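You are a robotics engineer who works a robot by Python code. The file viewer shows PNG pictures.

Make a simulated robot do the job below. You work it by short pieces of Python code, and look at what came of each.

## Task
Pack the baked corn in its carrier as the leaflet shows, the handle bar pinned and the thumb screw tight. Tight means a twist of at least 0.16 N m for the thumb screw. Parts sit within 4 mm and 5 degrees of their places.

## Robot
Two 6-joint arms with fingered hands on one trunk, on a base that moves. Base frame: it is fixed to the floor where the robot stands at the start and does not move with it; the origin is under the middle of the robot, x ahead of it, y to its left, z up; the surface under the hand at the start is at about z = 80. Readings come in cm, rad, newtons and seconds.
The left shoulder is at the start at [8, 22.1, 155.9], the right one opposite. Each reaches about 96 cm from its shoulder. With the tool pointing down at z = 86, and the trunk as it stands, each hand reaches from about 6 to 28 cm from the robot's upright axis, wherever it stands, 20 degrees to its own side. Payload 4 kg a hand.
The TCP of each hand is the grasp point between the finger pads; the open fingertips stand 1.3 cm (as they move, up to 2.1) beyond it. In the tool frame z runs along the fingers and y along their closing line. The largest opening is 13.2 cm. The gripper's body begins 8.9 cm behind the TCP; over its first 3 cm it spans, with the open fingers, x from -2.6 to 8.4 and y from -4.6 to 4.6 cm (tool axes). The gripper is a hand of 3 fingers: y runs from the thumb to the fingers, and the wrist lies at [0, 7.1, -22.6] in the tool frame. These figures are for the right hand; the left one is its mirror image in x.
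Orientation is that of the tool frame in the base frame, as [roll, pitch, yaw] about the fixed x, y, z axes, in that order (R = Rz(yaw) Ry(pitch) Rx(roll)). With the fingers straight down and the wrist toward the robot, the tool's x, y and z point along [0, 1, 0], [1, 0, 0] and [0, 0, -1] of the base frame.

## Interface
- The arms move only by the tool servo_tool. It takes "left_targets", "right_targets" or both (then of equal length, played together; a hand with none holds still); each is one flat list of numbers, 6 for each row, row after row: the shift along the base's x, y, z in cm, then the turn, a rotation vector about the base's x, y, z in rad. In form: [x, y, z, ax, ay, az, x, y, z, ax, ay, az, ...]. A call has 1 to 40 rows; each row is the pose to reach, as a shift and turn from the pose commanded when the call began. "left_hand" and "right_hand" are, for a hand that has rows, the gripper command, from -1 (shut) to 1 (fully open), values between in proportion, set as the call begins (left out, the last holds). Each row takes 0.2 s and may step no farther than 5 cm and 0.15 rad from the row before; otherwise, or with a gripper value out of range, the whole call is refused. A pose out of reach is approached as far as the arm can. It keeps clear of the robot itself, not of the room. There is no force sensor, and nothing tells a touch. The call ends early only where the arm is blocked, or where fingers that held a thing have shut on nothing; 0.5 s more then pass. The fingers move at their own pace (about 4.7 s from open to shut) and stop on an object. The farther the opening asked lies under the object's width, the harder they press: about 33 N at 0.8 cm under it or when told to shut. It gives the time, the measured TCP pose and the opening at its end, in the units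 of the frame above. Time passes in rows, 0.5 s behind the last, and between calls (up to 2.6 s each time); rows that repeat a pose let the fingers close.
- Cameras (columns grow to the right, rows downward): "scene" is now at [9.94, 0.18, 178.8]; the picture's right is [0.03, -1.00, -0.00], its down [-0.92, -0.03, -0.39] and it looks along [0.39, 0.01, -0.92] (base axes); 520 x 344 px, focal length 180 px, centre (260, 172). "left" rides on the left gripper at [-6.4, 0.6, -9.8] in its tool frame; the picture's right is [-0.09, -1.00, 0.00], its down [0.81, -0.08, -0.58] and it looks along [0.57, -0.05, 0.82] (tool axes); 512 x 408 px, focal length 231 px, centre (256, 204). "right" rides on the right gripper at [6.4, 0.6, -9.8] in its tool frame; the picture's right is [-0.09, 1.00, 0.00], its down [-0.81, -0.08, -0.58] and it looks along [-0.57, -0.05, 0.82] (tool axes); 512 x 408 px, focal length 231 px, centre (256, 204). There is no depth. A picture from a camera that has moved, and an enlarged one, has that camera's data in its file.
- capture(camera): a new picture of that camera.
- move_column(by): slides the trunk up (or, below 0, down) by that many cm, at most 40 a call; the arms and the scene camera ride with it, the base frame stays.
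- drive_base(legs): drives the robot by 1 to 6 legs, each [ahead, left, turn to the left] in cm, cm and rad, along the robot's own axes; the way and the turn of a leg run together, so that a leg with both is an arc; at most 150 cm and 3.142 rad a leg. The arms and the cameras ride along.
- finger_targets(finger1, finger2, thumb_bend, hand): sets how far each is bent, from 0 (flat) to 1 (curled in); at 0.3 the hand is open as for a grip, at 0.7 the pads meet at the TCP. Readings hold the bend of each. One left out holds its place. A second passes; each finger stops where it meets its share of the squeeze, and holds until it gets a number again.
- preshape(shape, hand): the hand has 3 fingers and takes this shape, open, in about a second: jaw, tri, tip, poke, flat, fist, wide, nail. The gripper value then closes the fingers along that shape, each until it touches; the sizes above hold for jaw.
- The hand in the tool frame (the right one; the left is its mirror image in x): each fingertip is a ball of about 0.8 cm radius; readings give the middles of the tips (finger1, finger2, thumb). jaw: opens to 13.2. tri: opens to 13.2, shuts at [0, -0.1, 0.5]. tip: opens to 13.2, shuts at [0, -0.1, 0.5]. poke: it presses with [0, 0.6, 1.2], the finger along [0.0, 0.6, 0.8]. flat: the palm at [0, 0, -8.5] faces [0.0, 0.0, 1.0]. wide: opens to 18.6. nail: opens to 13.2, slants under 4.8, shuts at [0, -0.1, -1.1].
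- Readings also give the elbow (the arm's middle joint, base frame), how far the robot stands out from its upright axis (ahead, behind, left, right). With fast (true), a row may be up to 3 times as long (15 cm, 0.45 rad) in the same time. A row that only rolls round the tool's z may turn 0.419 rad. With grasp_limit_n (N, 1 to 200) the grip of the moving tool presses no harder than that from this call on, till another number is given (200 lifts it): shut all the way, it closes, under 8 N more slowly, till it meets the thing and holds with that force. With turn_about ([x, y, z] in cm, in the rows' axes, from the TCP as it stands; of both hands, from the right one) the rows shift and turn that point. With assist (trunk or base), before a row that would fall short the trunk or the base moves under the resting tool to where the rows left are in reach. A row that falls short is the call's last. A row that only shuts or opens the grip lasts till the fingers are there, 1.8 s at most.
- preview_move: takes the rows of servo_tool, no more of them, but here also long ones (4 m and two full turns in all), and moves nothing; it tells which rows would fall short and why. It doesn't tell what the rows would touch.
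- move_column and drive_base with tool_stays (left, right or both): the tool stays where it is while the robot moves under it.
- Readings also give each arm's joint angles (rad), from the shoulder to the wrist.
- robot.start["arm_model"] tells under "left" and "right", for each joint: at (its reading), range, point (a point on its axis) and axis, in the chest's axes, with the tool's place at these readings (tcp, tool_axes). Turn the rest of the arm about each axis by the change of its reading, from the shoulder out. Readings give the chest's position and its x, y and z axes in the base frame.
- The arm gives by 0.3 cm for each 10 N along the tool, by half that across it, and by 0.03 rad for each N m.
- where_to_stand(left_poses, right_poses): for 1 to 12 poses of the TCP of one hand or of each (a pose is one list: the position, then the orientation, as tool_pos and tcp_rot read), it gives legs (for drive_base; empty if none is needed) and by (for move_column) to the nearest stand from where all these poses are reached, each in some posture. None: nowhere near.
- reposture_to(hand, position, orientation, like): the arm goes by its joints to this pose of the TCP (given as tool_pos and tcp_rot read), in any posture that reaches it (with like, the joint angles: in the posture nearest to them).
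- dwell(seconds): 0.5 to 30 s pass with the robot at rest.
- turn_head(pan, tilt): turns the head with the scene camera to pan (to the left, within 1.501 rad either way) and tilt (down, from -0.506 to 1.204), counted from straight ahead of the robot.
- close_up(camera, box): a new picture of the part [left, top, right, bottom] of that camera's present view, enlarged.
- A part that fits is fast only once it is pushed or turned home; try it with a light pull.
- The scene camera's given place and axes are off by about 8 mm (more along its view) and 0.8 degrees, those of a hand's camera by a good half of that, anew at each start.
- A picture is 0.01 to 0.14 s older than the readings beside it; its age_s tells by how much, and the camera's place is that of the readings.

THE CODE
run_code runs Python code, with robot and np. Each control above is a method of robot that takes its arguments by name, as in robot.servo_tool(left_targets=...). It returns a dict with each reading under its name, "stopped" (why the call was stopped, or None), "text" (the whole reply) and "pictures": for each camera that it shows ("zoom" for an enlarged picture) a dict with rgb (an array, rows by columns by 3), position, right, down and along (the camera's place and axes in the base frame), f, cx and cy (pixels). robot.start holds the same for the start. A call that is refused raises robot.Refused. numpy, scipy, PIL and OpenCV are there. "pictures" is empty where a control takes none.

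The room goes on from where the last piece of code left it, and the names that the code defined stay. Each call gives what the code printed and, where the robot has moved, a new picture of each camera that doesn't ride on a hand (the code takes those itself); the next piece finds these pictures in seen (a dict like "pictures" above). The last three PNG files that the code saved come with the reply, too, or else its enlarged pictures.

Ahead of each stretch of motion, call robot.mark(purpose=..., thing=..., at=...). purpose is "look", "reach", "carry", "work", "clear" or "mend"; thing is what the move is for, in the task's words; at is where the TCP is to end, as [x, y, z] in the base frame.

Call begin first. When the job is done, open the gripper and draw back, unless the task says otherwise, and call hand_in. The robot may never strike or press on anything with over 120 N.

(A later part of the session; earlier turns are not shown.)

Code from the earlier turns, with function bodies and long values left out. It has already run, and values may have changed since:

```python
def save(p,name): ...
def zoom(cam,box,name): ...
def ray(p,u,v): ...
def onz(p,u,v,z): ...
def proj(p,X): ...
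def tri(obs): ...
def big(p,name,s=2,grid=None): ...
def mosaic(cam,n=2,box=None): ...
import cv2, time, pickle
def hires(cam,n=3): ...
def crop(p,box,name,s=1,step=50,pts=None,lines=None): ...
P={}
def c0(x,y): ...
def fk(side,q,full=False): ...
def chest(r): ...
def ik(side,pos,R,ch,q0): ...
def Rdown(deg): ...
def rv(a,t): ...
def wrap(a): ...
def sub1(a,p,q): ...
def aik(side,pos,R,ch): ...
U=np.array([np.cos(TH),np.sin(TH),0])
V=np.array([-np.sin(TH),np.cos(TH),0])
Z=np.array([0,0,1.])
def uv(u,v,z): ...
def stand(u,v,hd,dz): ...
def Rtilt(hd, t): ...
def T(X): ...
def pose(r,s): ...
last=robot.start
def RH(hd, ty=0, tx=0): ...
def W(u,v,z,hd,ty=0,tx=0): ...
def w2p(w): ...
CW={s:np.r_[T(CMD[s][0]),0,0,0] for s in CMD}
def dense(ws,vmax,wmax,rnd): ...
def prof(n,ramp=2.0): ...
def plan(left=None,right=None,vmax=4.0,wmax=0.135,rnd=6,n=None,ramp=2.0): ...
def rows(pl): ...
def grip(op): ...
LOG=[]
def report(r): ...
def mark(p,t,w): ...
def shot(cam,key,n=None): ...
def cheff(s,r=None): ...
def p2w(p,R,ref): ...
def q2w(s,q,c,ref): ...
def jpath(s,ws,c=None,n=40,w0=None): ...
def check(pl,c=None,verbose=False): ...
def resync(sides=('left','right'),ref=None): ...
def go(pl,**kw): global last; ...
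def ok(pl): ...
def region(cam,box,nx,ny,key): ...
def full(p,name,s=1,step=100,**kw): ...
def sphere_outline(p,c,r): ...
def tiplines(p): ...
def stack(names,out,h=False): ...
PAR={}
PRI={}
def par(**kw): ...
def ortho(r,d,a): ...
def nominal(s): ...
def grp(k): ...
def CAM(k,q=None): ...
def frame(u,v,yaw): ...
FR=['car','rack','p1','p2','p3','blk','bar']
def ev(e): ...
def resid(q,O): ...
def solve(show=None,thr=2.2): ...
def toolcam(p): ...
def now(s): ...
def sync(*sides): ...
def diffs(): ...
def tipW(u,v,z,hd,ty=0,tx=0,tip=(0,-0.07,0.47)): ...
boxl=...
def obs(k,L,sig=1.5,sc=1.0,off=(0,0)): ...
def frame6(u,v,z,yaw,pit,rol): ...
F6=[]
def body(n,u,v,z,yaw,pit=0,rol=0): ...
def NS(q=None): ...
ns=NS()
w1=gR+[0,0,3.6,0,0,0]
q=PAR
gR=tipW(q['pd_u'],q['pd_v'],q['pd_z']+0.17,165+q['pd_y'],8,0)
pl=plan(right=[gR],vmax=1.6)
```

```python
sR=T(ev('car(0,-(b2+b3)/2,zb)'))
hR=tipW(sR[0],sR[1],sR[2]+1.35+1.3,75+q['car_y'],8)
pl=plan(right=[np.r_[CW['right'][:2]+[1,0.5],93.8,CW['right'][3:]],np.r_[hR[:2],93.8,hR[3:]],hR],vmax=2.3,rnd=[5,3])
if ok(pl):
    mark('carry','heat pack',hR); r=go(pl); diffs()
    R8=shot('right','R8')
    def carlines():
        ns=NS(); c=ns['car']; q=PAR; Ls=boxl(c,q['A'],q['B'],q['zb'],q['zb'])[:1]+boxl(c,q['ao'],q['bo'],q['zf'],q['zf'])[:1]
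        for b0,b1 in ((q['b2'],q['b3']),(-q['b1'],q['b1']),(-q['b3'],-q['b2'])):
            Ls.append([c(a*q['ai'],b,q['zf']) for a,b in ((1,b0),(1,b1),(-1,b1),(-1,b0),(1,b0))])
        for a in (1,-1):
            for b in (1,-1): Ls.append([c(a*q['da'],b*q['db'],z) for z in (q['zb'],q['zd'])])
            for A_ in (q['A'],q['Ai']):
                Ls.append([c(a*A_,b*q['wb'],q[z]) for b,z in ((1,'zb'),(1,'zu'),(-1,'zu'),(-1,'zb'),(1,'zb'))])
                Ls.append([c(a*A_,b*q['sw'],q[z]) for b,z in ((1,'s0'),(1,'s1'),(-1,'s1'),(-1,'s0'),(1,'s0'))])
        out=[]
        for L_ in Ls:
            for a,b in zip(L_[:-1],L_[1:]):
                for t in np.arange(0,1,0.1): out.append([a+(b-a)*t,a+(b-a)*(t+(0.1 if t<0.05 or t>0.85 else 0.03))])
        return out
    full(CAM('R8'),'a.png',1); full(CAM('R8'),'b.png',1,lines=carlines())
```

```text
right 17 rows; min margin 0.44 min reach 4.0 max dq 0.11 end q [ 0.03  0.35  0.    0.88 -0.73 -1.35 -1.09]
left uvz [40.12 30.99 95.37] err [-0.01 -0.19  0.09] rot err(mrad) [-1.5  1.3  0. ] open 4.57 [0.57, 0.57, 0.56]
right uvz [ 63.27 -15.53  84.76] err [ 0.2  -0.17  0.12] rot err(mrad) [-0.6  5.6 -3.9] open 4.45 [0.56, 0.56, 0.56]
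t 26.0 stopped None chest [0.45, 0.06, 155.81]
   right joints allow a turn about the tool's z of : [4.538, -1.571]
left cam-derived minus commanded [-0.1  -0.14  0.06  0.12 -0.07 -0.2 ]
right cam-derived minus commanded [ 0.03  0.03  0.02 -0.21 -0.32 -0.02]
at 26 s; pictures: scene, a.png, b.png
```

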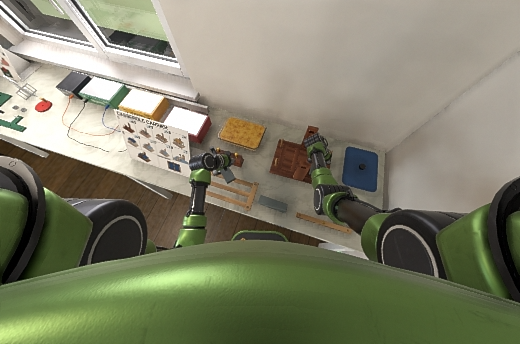

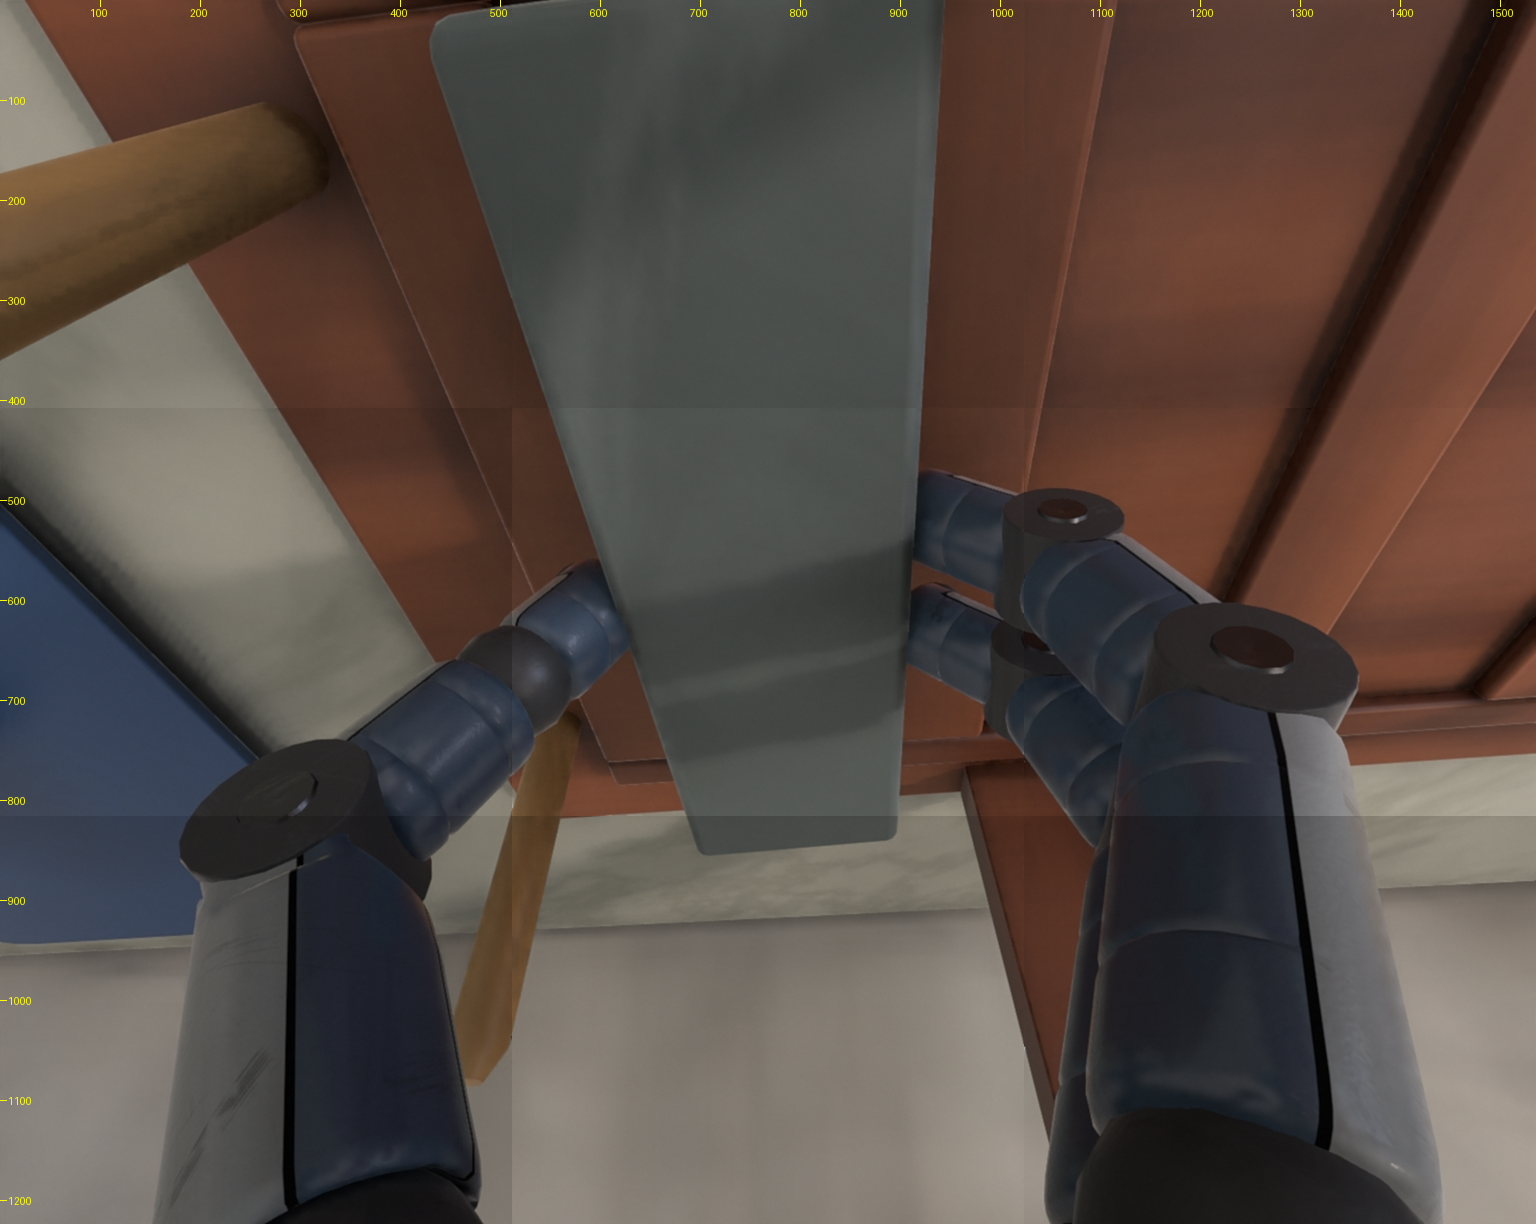

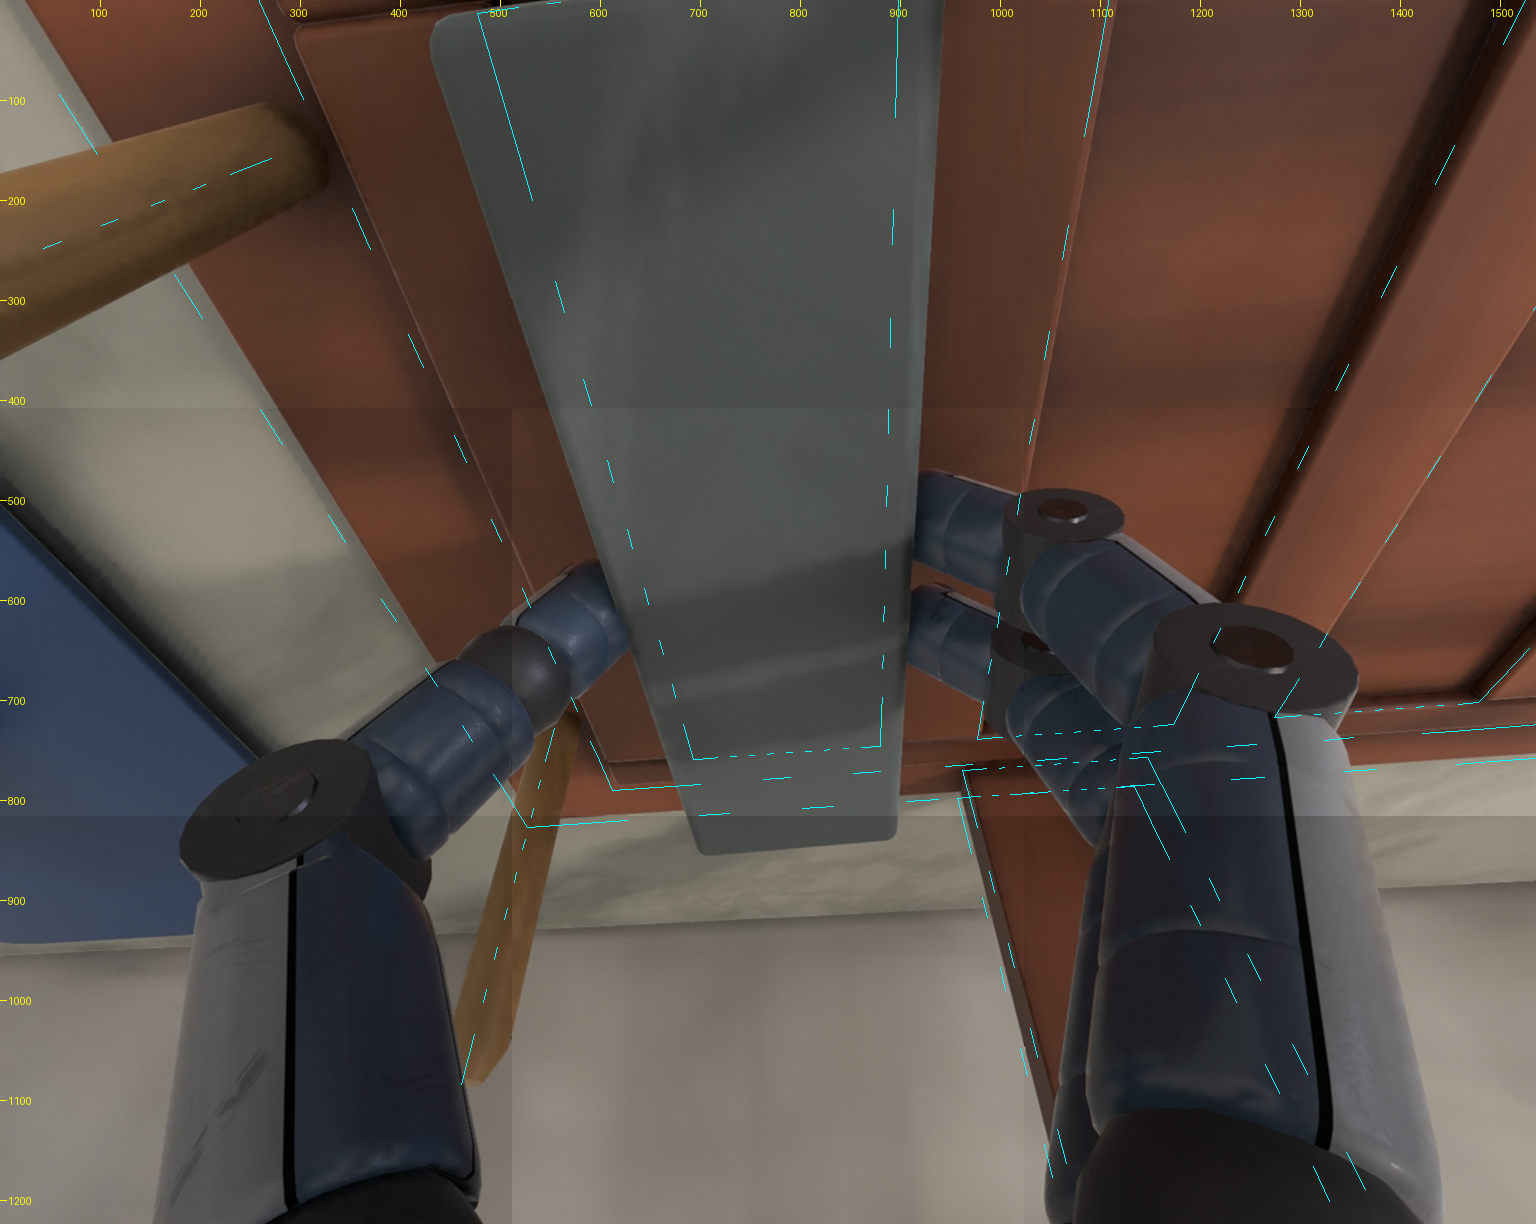

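```python
body('h8',63.1,-15.4,84,-89.4); PRI['h8_p']=(0,1.5); PRI['h8_r']=(0,0.7)
def packobs(n,far0,far1,e0,e1,near,sg=1):
    # far0 / e0 : the +x side of the pack body
    return [('%s(pw,%d*plen,ph-.15)'%(n,sg),*far0,2.5),('%s(-pw,%d*plen,ph-.15)'%(n,sg),*far1,2.5),('(%s(pw,plen,ph-.15),%s(pw,-plen,ph-.15))'%(n,n),*e0,3),('(%s(-pw,plen,ph-.15),%s(-pw,-plen,ph-.15))'%(n,n),*e1,3),('(%s(-pw,%d*plen,ph-.15),%s(pw,%d*plen,ph-.15))'%(n,-sg,n,-sg),*near,3)]
obs('R8',[('car(ai,-bo,zf)',609,762),('car(ao,-bo,zf)',618,784),('car(-ai,-bo,zf)',290,27,4),('car(ai,-b1,zf)',982,735),('car(Ai,-wb,zb)',967,767),('car(A,-wb,zb)',961,792),('car(da,-db,zd)',472,1082),('car(ai,b3,zf)',1484,697,4),
 ('(car(A,-B,zb),car(-A,-B,zb))',25,0,4),('(car(A,-B,zb),car(-A,-B,zb))',435,660,3),('(car(ai,-b1,zf),car(-ai,-b1,zf))',1117,0,3),('(car(ai,b2,zf),car(-ai,b2,zf))',1535,308,3)]+packobs('h8',(703,856),(897,838),(432,60),(944,0),(500,9)),2)
solve(show=r'^(h8|R8|right|car|z[btfp]|pw|plen|b\d|ai)')
def offs(n,b):
    ns=NS(); q=PAR; d=T(ns['car'](0,b,q['zb']+ns['ph'])-ns[n](0,0,0)); dy=(q['car_y']-q[n+'_y']+90+45)%90-45
    print('needed shift',d,'yaw',dy); return d,dy
d,dy=offs('h8',-(q['b2']+q['b3'])/2)
```

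```text
rms 0.603621041263857
  big S2car car(-A,B,zb) [ 2.15 -4.6 ]
  big S2parts car(-A,B,zb) [ 2.62 -5.59]
  big R5 (pd(-pw,plen,-ph+.15),pd(-pw,-plen,-ph+.15)) [8.63 0.  ]
  big R6 car(-da,-db,zb) [-13.67  -2.81]
right_t0=0.05(0.04); right_r0=0.0006(0.0017); right_t1=-0.23(0.06); right_r1=0.0036(0.0018); right_t2=-0.43(0.10); right_r2=0.0049(0.0013); right_f=-0.0002(0.0017); zt=80.05(0.13); car_u=63.04(0.05); car_v=-7.42(0.04); car_y=0.57(0.07); zb=81.49(0.12); zf=81.97(0.12); ai=8.09(0.02); b1=2.68(0.02); b2=5.34(0.02); b3=10.66(0.03); pw=2.45(0.02); plen=7.92(0.04); zp=82.36(0.13); zpin=90.00(0.14); zbar=81.82(0.13); h8_u=62.99(0.07); h8_v=-15.40(0.06); h8_z=84.15(0.13); h8_y=-89.20(0.23); h8_p=-0.98(0.93); h8_r=0.02(0.34); R8_t0=-0.13(0.05); R8_r0=-0.0003(0.0017); R8_t1=0.10(0.05); R8_r1=-0.0002(0.0017); R8_t2=-0.02(0.05); R8_r2=0.0005(0.0015)
needed shift [ 0.13 -0.01 -1.5 ] yaw -0.2340766256504594
at 26 s; pictures: none, as the robot has not moved
```

```python
w=CW['right']+[0.13,0,-1.45,-0.2,0,0]
mark('carry','heat pack',w); r=go(plan(right=[w],vmax=0.7)); diffs(); print(r['right_fingertips'])
R9=shot('right','R9'); full(CAM('R9'),'a.png',1)
```

```text
left uvz [40.09 31.03 95.28] err [-0.03 -0.14  0.  ] rot err(mrad) [-2.1  0.6  0.8] open 4.57 [0.57, 0.57, 0.56]
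right uvz [ 63.46 -15.5   83.63] err [ 0.26 -0.14  0.44] rot err(mrad) [2.5 3.6 2. ] open 4.44 [0.56, 0.56, 0.56]
t 27.4 stopped None chest [0.41, 0.07, 155.88]
   right joints allow a turn about the tool's z of : [0.873, -1.396]
left cam-derived minus commanded [-0.05 -0.19  0.11  0.15 -0.08 -0.28]
right cam-derived minus commanded [ 0.1   0.13  0.4   0.08 -0.31  0.19]
[[1.27, 3.05, 0.53], [-1.19, 3.14, 0.43], [0.01, -3.04, 0.34]]
at 27 s; pictures: scene, a.png
```

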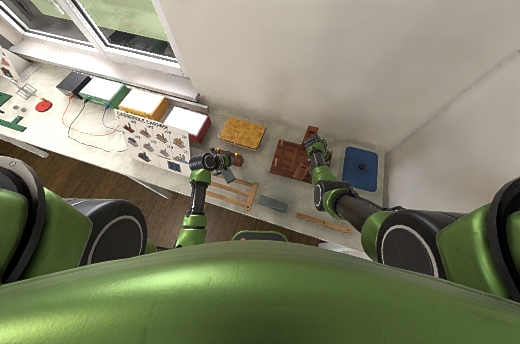

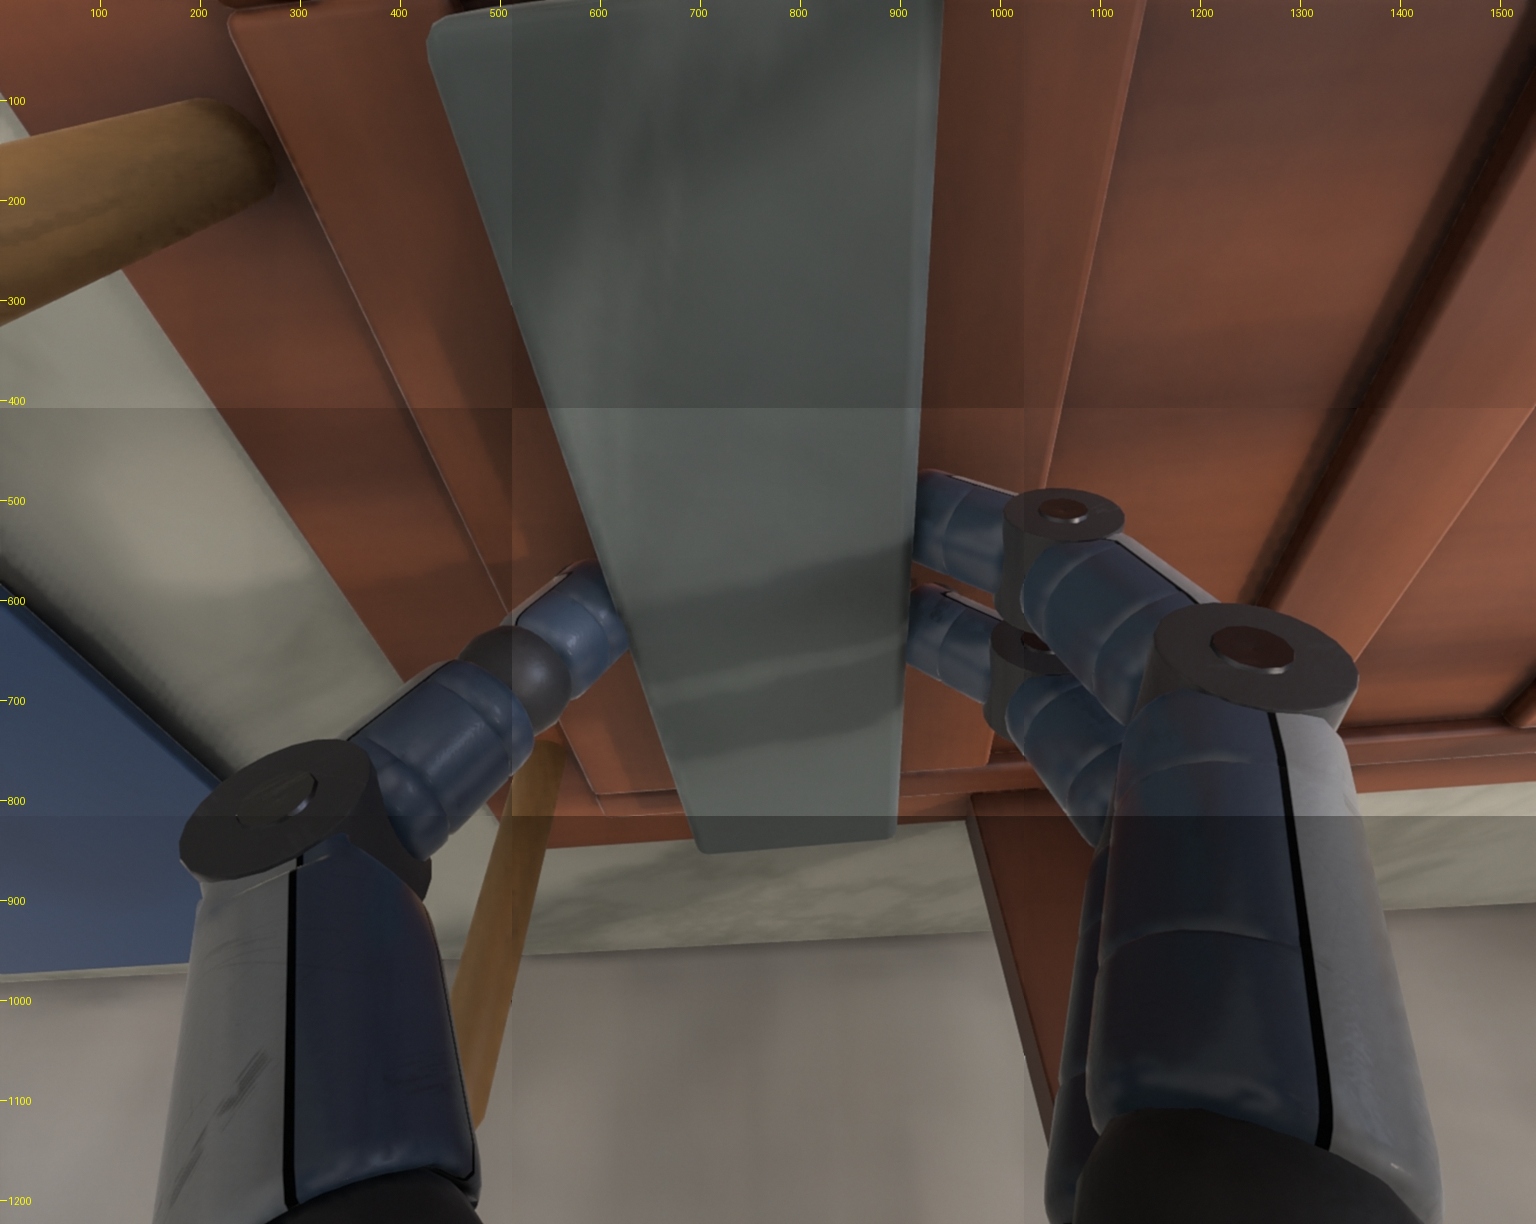

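```python
body('h9',63.1,-15.4,83,-89.4); PRI['h9_p']=(0,1.5); PRI['h9_r']=(0,0.7)
obs('R9',[('car(ai,-bo,zf)',594,794),('car(ao,-bo,zf)',604,816),('car(-ai,-bo,zf)',222,10,4),('car(ai,-b1,zf)',988,764),('car(Ai,-wb,zb)',972,794),('car(A,-wb,zb)',965,820),('car(ai,b3,zf)',1518,726,5),
 ('(car(A,-B,zb),car(-A,-B,zb))',0,92,4),('(car(A,-B,zb),car(-A,-B,zb))',405,682,3),('(car(ai,-b1,zf),car(-ai,-b1,zf))',1150,0,3),('(car(ai,b2,zf),car(-ai,b2,zf))',1535,406,3)]+packobs('h9',(701,854),(896,837),(428,60),(944,0),(500,8)),2)
solve(show=r'^(h9|R9|h8|R8)')
d,dy=offs('h9',-(q['b2']+q['b3'])/2)
full(region('scene',[285,140,34],2,3,'S9car'),'a.png')
```

```text
rms 0.5954338318483045
  big S2car car(-A,B,zb) [ 2.25 -4.43]
  big S2parts car(-A,B,zb) [ 2.71 -5.42]
  big R5 (pd(-pw,plen,-ph+.15),pd(-pw,-plen,-ph+.15)) [8.79 0.  ]
  big R6 car(-da,-db,zb) [-13.56  -2.89]
h8_u=62.97(0.07); h8_v=-15.39(0.05); h8_z=84.15(0.13); h8_y=-89.20(0.23); h8_p=-0.98(0.93); h8_r=-0.00(0.34); R8_t0=-0.11(0.05); R8_r0=-0.0002(0.0017); R8_t1=0.09(0.05); R8_r1=-0.0002(0.0017); R8_t2=-0.03(0.04); R8_r2=0.0007(0.0015); h9_u=63.18(0.07); h9_v=-15.30(0.05); h9_z=83.03(0.13); h9_y=-89.10(0.22); h9_p=-0.68(0.91); h9_r=-0.31(0.34); R9_t0=-0.09(0.05); R9_r0=-0.0006(0.0017); R9_t1=0.06(0.05); R9_r1=-0.0002(0.0017); R9_t2=0.03(0.04); R9_r2=-0.0004(0.0016)
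needed shift [-0.08 -0.1  -0.4 ] yaw -0.33898329671853844
at 27 s; pictures: a.png
```

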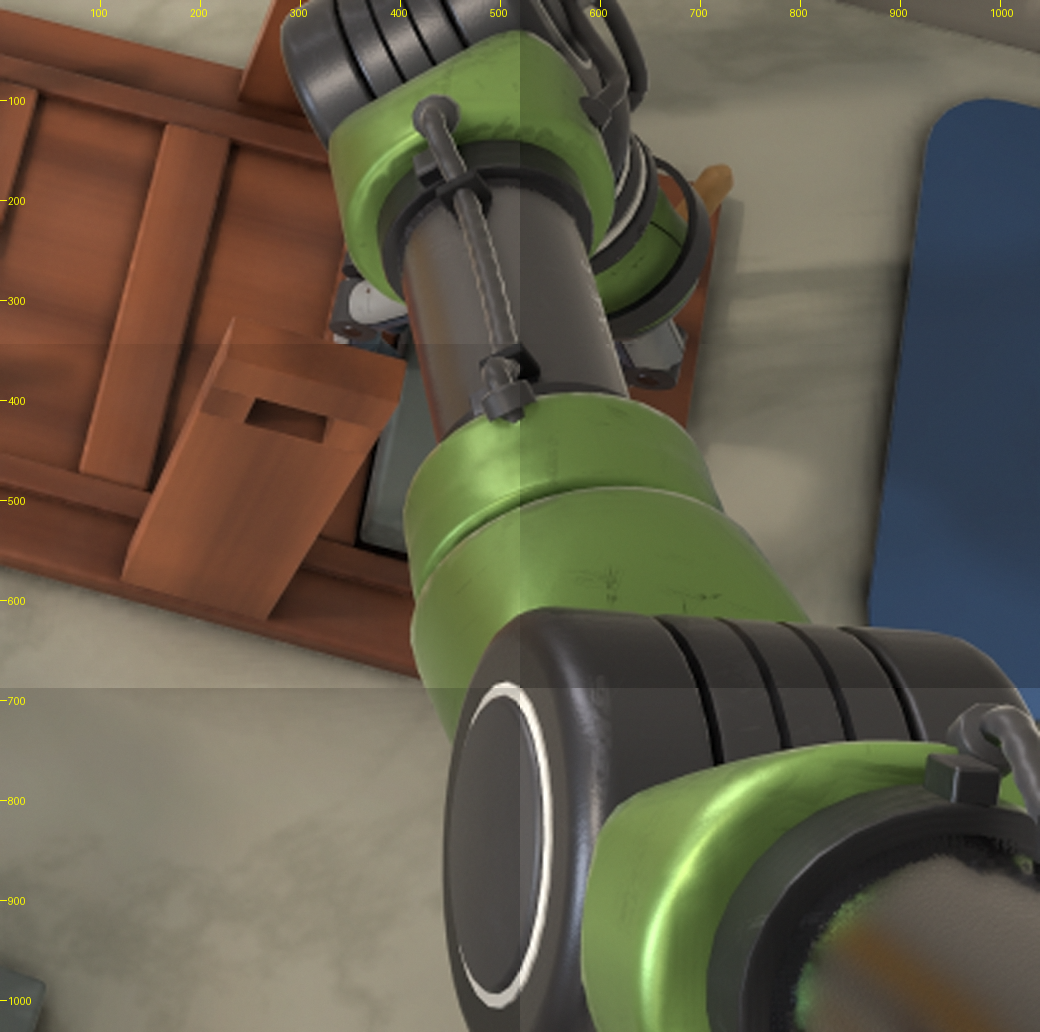

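```python
w=CW['right']+[-0.06,-0.08,0.25,-0.2,0,0]
mark('clear','heat pack',w); r=go({'right':[w,w,w]},right_hand=grip(7.0)); diffs()
R10=shot('right','R10'); ns=NS(); q=PAR
def pocket(b): 
    ns=NS(); return lambda x,y,z: ns['car'](y,b+x,z)
pcb=(q['b2']+q['b3'])/2
full(CAM('R10'),'a.png',1,lines=boxl(pocket(-pcb),q['pw'],q['plen'],q['zb']+2*ns['ph']-.15,q['zb'])[:1])
```

```text
left uvz [40.14 31.04 95.27] err [ 0.02 -0.14 -0.01] rot err(mrad) [-2.1  0.6  0.8] open 4.57 [0.57, 0.57, 0.56]
right uvz [ 63.19 -15.41  83.63] err [0.05 0.03 0.19] rot err(mrad) [0.6 3.6 5.2] open 7.07 [0.46, 0.49, 0.48]
t 28.7 stopped None chest [0.46, 0.04, 155.87]
   right joints allow a turn about the tool's z of : [0.873, -1.396]
left cam-derived minus commanded [ 0.   -0.19  0.11  0.15 -0.09 -0.26]
right cam-derived minus commanded [ 0.11  0.15  0.15  0.2  -0.35  0.02]
at 29 s; pictures: scene, a.png
```

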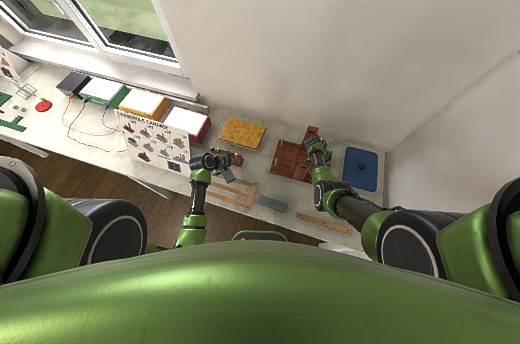

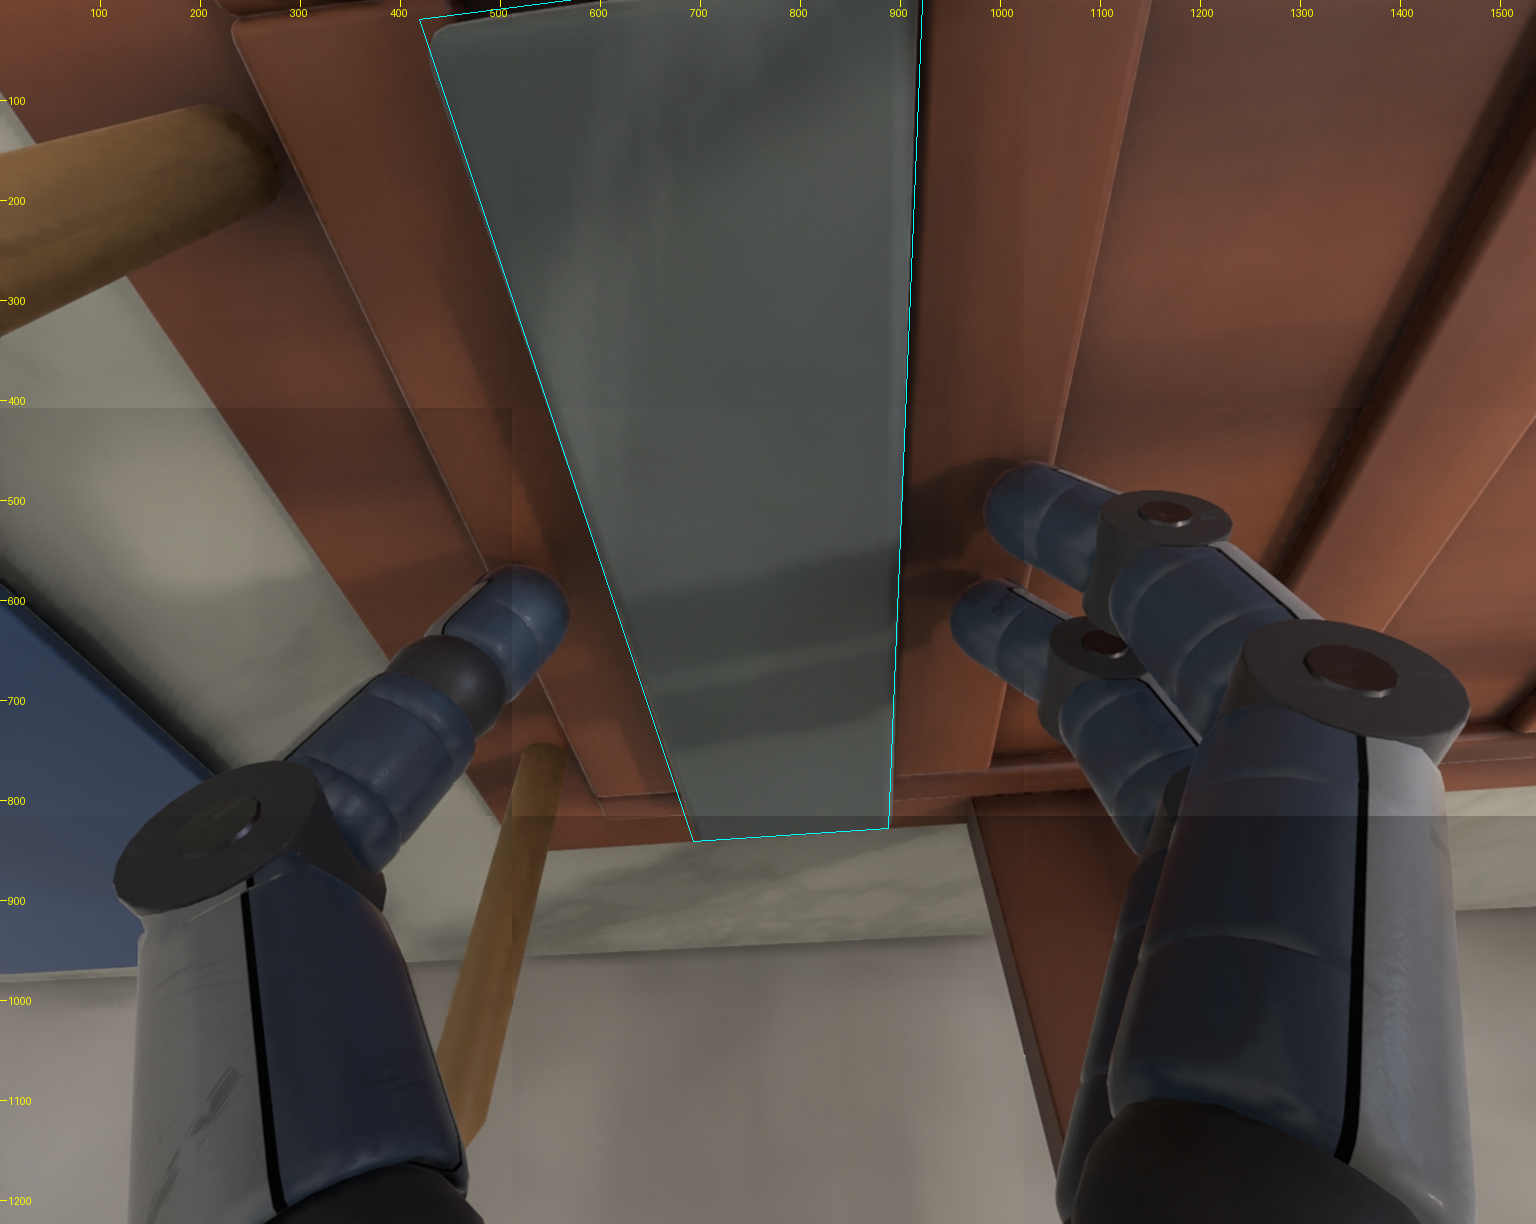

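```python
print(onz(CAM('S0'),640+845/1.6,400+222/1.6,105.3))
def column(by,**kw):
    global last
    z0=last['chest position'][2]; r=robot.move_column(by=by,**kw); last=r; LOG.append(r)
    st=kw.get('tool_stays')
    for s in CW:
        if st not in (s,'both'): CW[s]=CW[s]+[0,0,by,0,0,0]
    report(r)
    for k in r:
        if k not in robot.start: print('  ',k,':',r[k])
    return r
sL=T(ev('car(0,(b2+b3)/2,zb)'))
hL=tipW(sL[0],sL[1],sL[2]+1.6+1.6,75+q['car_y'],13)
gR=tipW(q['p1_u'],q['p1_v'],q['zt']+1.42,165+q['p1_y'],-2)
up=np.array([0,0,13,0,0,0])
pl=plan(left=[W(56,13,97,90,13),hL+up],right=[W(63,-16,94,76,7),W(57,-17,103,88,5),W(44,-11,103,125,2),gR+up+[0,0,4,0,0,0]],vmax=3.5,wmax=0.13,rnd={'left':8,'right':5})
print(pl['right'])
if ok(pl):
    mark('carry','heat packs',hL); r=go(pl,left_hand=-1)
    if not r['bad']:
        column(-13); diffs()
        L11=shot('left','L11'); R11=shot('right','R11')
        full(CAM('L11'),'a.png',1); ns=NS(); full(CAM('R11'),'b.png',1,lines=boxl(ns['p1'],q['pw'],q['plen'],q['zp']-.15,q['zt'])[:1])
```

```text
[ 61.4  -13.74 105.3 ]
[[ 63.13 -15.49  84.3   75.24   7.92   0.  ]
 [ 63.09 -15.62  86.87  75.44   7.67   0.  ]
 [ 63.   -15.81  90.3   75.8    7.34   0.  ]
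 [ 62.36 -16.04  93.67  77.21   6.91   0.  ]
 [ 61.04 -16.32  96.82  79.92   6.36   0.  ]
 [ 59.16 -16.61  99.68  83.72   5.73   0.  ]
 [ 56.61 -16.37 101.93  89.71   4.98   0.  ]
 [ 53.86 -15.51 102.89  97.     4.28   0.  ]
 [ 51.28 -14.36 103.   104.29   3.68   0.  ]
 [ 48.71 -13.18 103.   111.58   3.09   0.  ]
 [ 46.19 -11.84 102.92 118.87   2.48   0.  ]
 [ 43.77 -10.1  102.62 126.16   1.81   0.  ]
 [ 41.48  -7.88 102.06 133.44   1.08   0.  ]
 [ 39.35  -5.29 101.28 140.54   0.31   0.  ]
 [ 37.24  -2.7  100.5  147.6   -0.46   0.  ]
 [ 35.12  -0.1   99.72 154.67  -1.23   0.  ]
 [ 33.54   1.84  99.13 159.97  -1.81   0.  ]
 [ 33.01   2.49  98.94 161.74  -2.     0.  ]]
left 18 rows; min margin 0.71 min reach 4.5 max dq 0.09 end q [-0.54  0.58  0.    0.92  0.67 -1.16  1.61]
right 18 rows; min margin 0.31 min reach 3.6 max dq 0.16 end q [-0.81 -0.32  0.    2.08 -0.64 -1.46 -2.05]
left uvz [62.87  0.34 98.23] err [ 0.04 -0.32  0.09] rot err(mrad) [1.5 3.9 6.7] open 4.56 [0.58, 0.58, 0.56]
right uvz [32.98  2.44 99.26] err [-0.02 -0.05  0.32] rot err(mrad) [-2.3 -3.5  5.6] open 7.07 [0.48, 0.49, 0.49]
t 33.3 stopped None chest [0.5, -0.18, 155.78]
   left joints allow a turn about the tool's z of : [0.873, -1.047]
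   right joints allow a turn about the tool's z of : [0.524, -0.698]
left uvz [62.8   0.41 85.24] err [-0.03 -0.25  0.1 ] rot err(mrad) [1.5 3.9 8.7] open 4.56 [0.58, 0.58, 0.56]
right uvz [32.97  2.34 86.21] err [-0.04 -0.15  0.27] rot err(mrad) [-2.3 -3.5  5.6] open 7.07 [0.48, 0.49, 0.49]
t 35.6 stopped None chest [0.36, -0.13, 142.84]
left cam-derived minus commanded [-0.13 -0.24  0.19  0.42 -0.29 -0.08]
right cam-derived minus commanded [ 0.03 -0.12  0.16  0.04 -0.18 -0.18]
at 36 s; pictures: scene, a.png, b.png
```

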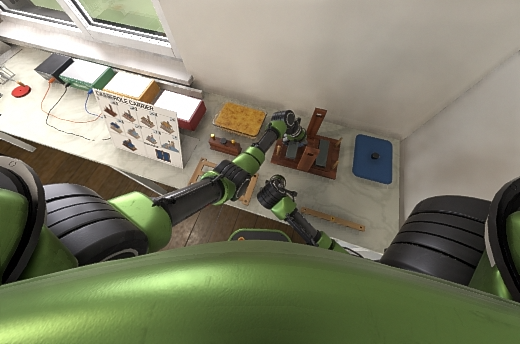

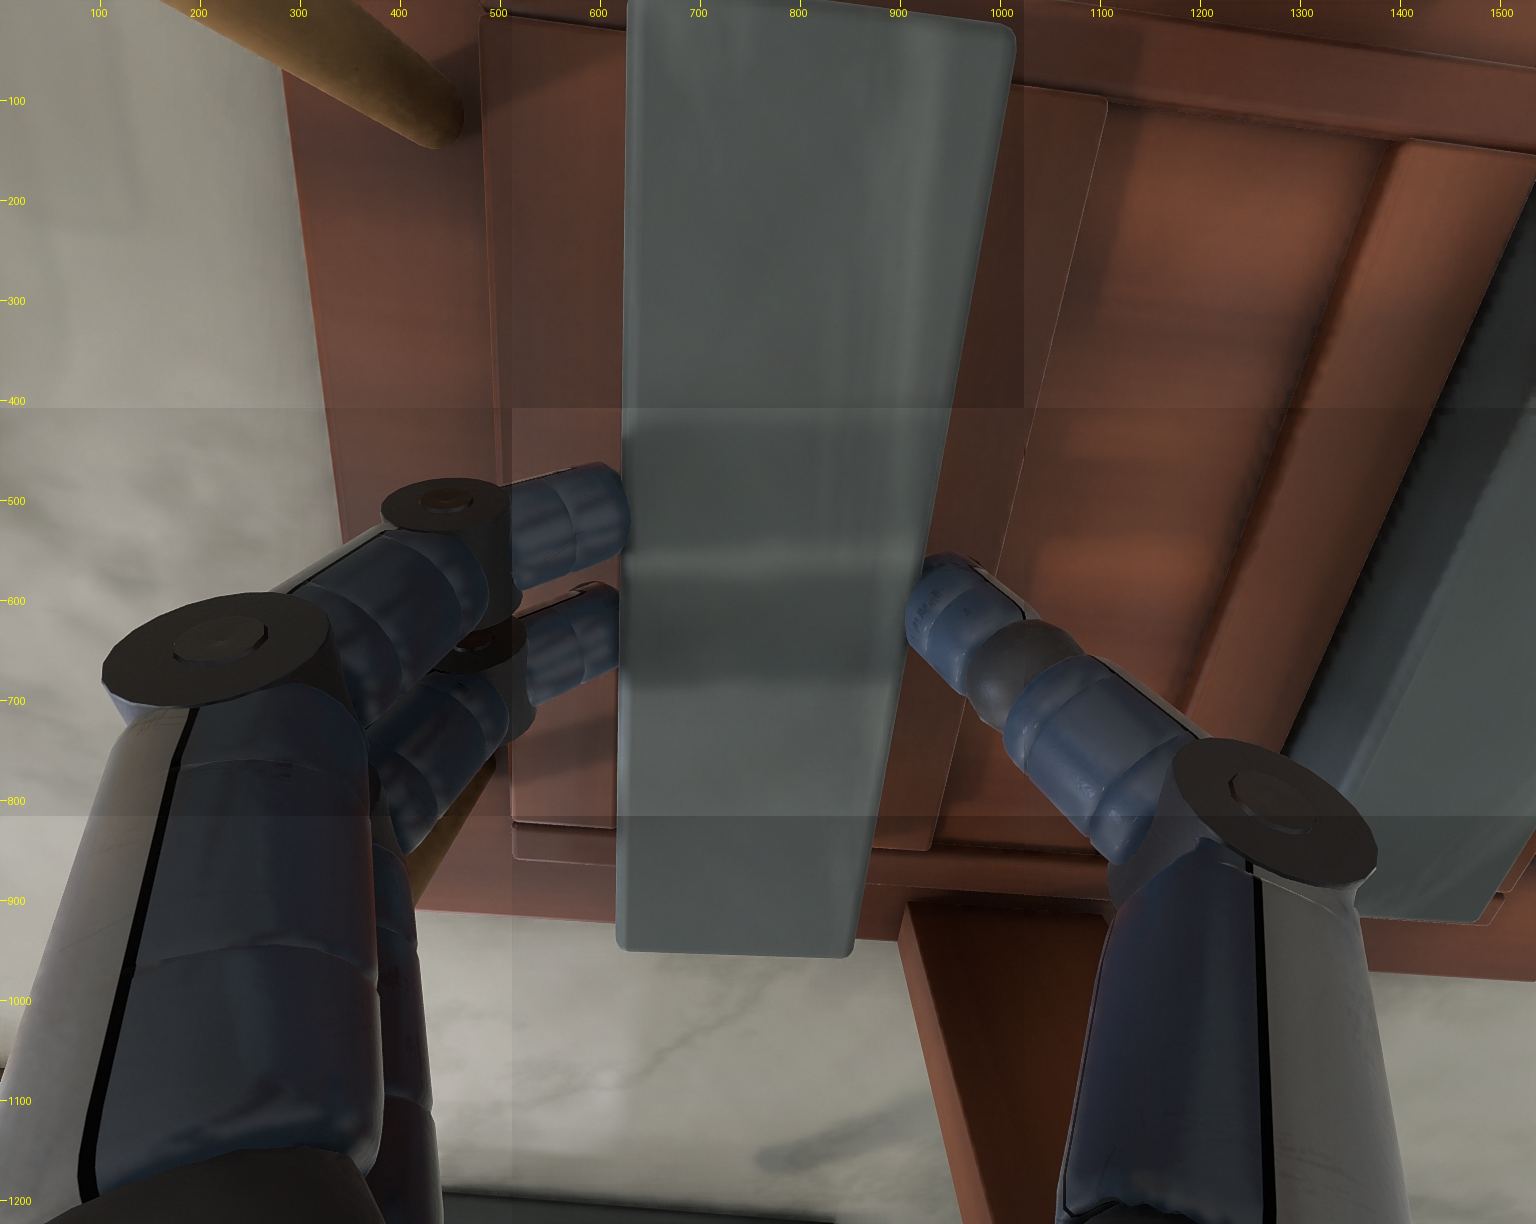

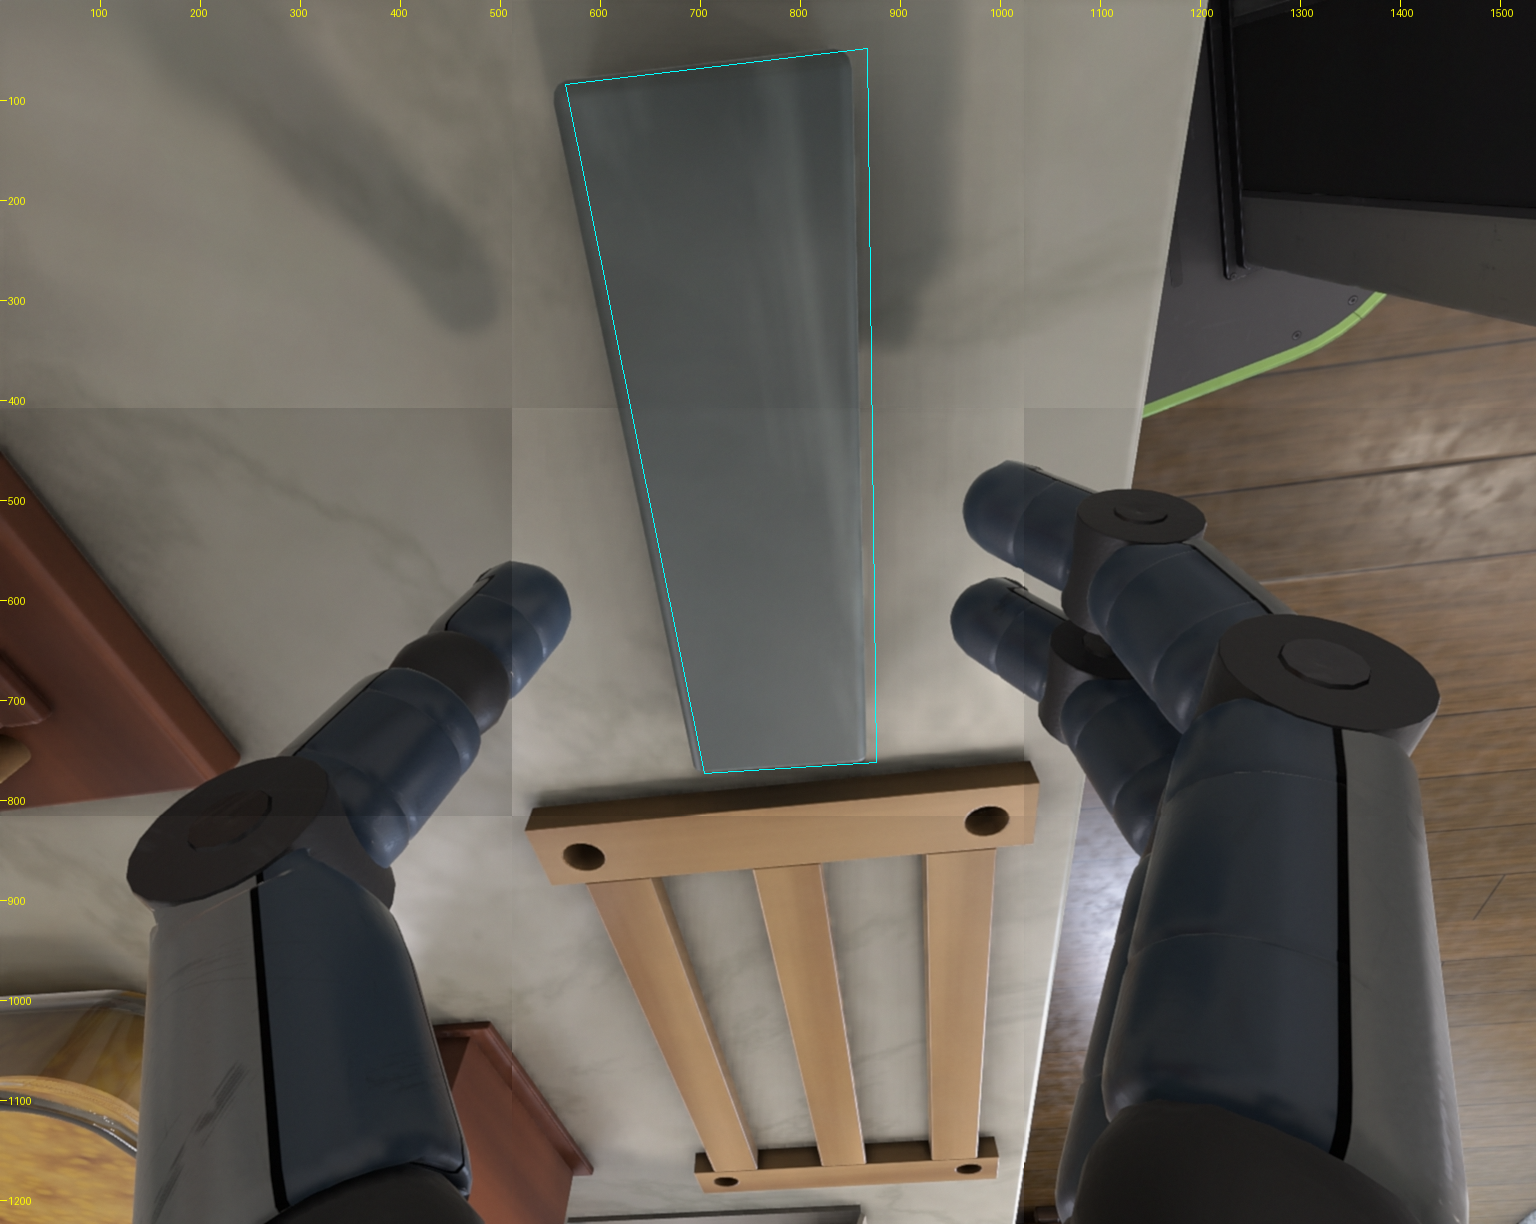

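```python
body('h11',63,0.5,84.2,-89.4); PRI['h11_p']=(0,1.5); PRI['h11_r']=(0,0.7)
obs('L11',[('car(-ai,bo,zf)',512,822),('car(-ao,bo,zf)',513,859),('car(-ai,b1,zf)',931,850),('car(ai,b1,zf)',1109,96,3),('car(ai,-b1,zf)',1405,138,5),('car(ai,bo,zf)',481,12,4),('car(-Ai,wb,zb)',908,902),('car(-A,wb,zb)',897,941),('car(-ao,-bo,zf)',1488,926,3),('(car(A,B,zb),car(-A,B,zb))',283,70,4)]+packobs('h11',(853,959),(615,950),(1016,50),(627,10),(900,10),-1),2)
obs('R11',[('p1(pw,-plen,zp-.15)',551,83,4),('p1(-pw,-plen,zp-.15)',851,49,4),('p1(-pw,plen,zp-.15)',867,763,3),('p1(pw,plen,zp-.15)',695,774,3),('rack(da,-db,zr)',584,856.5),('rack(-da,-db,zr)',987,821),('rack(da,db,zr)',726,1181.5),('rack(-da,db,zr)',968.5,1168.5),('rack(ra,-rb,zr)',525,830),('rack(ra,-rb,zt)',533,808),('rack(-ra,-rb,zr)',1039,782),('rack(-ra,-rb,zt)',1030,761),('rack(-ra,-rbi,zr)',1033,843),('rack(ra,-rbi,zr)',552,885),('rack(ra,rb,zr)',704,1193),('rack(-ra,rb,zr)',996,1178),('blk(-kpa,-kpb,zt)',490,1022),('blk(-kpa,kpb,zt)',593,1169),('car(-A,B,zt)',241,756,3)],2)
solve(show=r'^(h11|L11|R11|p1|left|right|scene|car|z|rack|da|db)')
d,dy=offs('h11',(q['b2']+q['b3'])/2)
```

```text
rms 0.5804035105528057
  big S2car car(-A,B,zb) [ 2.24 -4.61]
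  big S2parts p1(-pw,-plen,zp) [ 2.91 -7.17]
  big S2parts car(-A,B,zb) [ 2.71 -5.6 ]
  big R5 (pd(-pw,plen,-ph+.15),pd(-pw,-plen,-ph+.15)) [9.15 0.  ]
  big R6 car(-da,-db,zb) [-13.88  -2.7 ]
scene_t0=-0.18(0.13); scene_r0=0.0084(0.0016); scene_t1=0.87(0.17); scene_r1=0.0017(0.0012); scene_t2=0.02(0.22); scene_r2=-0.0092(0.0010); scene_f=0.0004(0.0019); left_t0=0.11(0.04); left_r0=0.0064(0.0019); left_t1=-0.08(0.06); left_r1=-0.0001(0.0018); left_t2=0.06(0.10); left_r2=-0.0038(0.0013); left_f=0.0009(0.0018); right_t0=0.06(0.03); right_r0=0.0003(0.0014); right_t1=-0.22(0.06); right_r1=0.0039(0.0015); right_t2=-0.41(0.10); right_r2=0.0051(0.0011); right_f=-0.0006(0.0017); zt=80.05(0.12); car_u=63.06(0.04); car_v=-7.41(0.03); car_y=0.56(0.06); zb=81.48(0.11); zf=81.98(0.11); zu=100.50(0.12); da=6.80(0.01); db=14.39(0.02); zd=90.00(0.11); rack_u=34.46(0.04); rack_v=29.27(0.04); rack_y=-0.76(0.06); zr=80.97(0.12); p1_u=33.18(0.05); p1_v=2.47(0.05); p1_y=-3.25(0.23); zp=82.33(0.12); zk=86.23(0.13); zs=87.93(0.16); zpin=89.99(0.13); zknob=83.39(0.16); zbar=81.81(0.13); h11_u=62.71(0.06); h11_v=0.33(0.05); h11_z=84.45(0.13); h11_y=-88.70(0.20); h11_p=0.59(0.88); h11_r=-0.25(0.47); L11_t0=-0.04(0.05); L11_r0=0.0003(0.0018); L11_t1=0.04(0.05); L11_r1=-0.0004(0.0017); L11_t2=0.05(0.04); L11_r2=-0.0014(0.0017); R11_t0=0.10(0.06); R11_r0=-0.0005(0.0014); R11_t1=-0.02(0.05); R11_r1=0.0010(0.0016); R11_t2=-0.00(0.05); R11_r2=-0.0002(0.0014)
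needed shift [ 0.27  0.26 -1.84] yaw -0.7398613697808116
at 36 s; pictures: none, as the robot has not moved
```

```python
def truew(k):
    p=P[k]; s=p['cam']; qq=dict(PAR)
    for i in range(3): qq['%s_t%d'%(s,i)]=0; qq['%s_r%d'%(s,i)]=0
    return p2w(*toolcam(CAM(k,qq)),CW[s][3])
eR=truew('R11')-CW['right']; eL=truew('L11')-CW['left']; print(eR,eL)
q=PAR
gR=tipW(q['p1_u'],q['p1_v'],q['zt']+1.45,165+q['p1_y'],-2)-eR*[1,1,1,0.5,0,0]
wl=CW['left']+[d[0],d[1],-1.72,dy,0,0]
pl=plan(left=[wl+[0,0,1.0,0,0,0],wl],right=[gR],vmax=1.2,rnd=0.4)
if ok(pl):
    mark('carry','heat packs',wl); r=go(pl); diffs()
    L12=shot('left','L12'); ns=NS()
    full(CAM('L12'),'a.png',1,lines=boxl(pocket(pcb),q['pw'],q['plen'],q['zb']+2*ns['ph']-.15,q['zb'])[:1])
```

```text
[-0.08 -0.11  0.15  0.08 -0.15 -0.14] [-0.19 -0.21  0.16  0.47 -0.28 -0.02]
left 6 rows; min margin 0.79 min reach 3.3 max dq 0.03 end q [-0.53  0.61  0.    0.82  0.7  -1.12  1.54]
right 6 rows; min margin 0.50 min reach 25.5 max dq 0.03 end q [-0.81 -0.32  0.    1.95 -0.65 -1.37 -1.97]
left uvz [62.87  0.74 83.62] err [-0.24 -0.18  0.2 ] rot err(mrad) [2.5 5.9 6.8] open 4.56 [0.58, 0.58, 0.56]
right uvz [33.25  2.61 81.88] err [0.05 0.01 0.06] rot err(mrad) [-2.3 -3.5  6.3] open 7.07 [0.48, 0.49, 0.49]
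t 37.4 stopped None chest [0.32, -0.11, 142.84]
   left joints allow a turn about the tool's z of : [0.524, -1.047]
   right joints allow a turn about the tool's z of : [0.873, -0.698]
left cam-derived minus commanded [-0.15 -0.23  0.17  0.33 -0.33  0.19]
right cam-derived minus commanded [-0.03 -0.03  0.11  0.15 -0.28 -0.23]
at 37 s; pictures: scene, a.png
```

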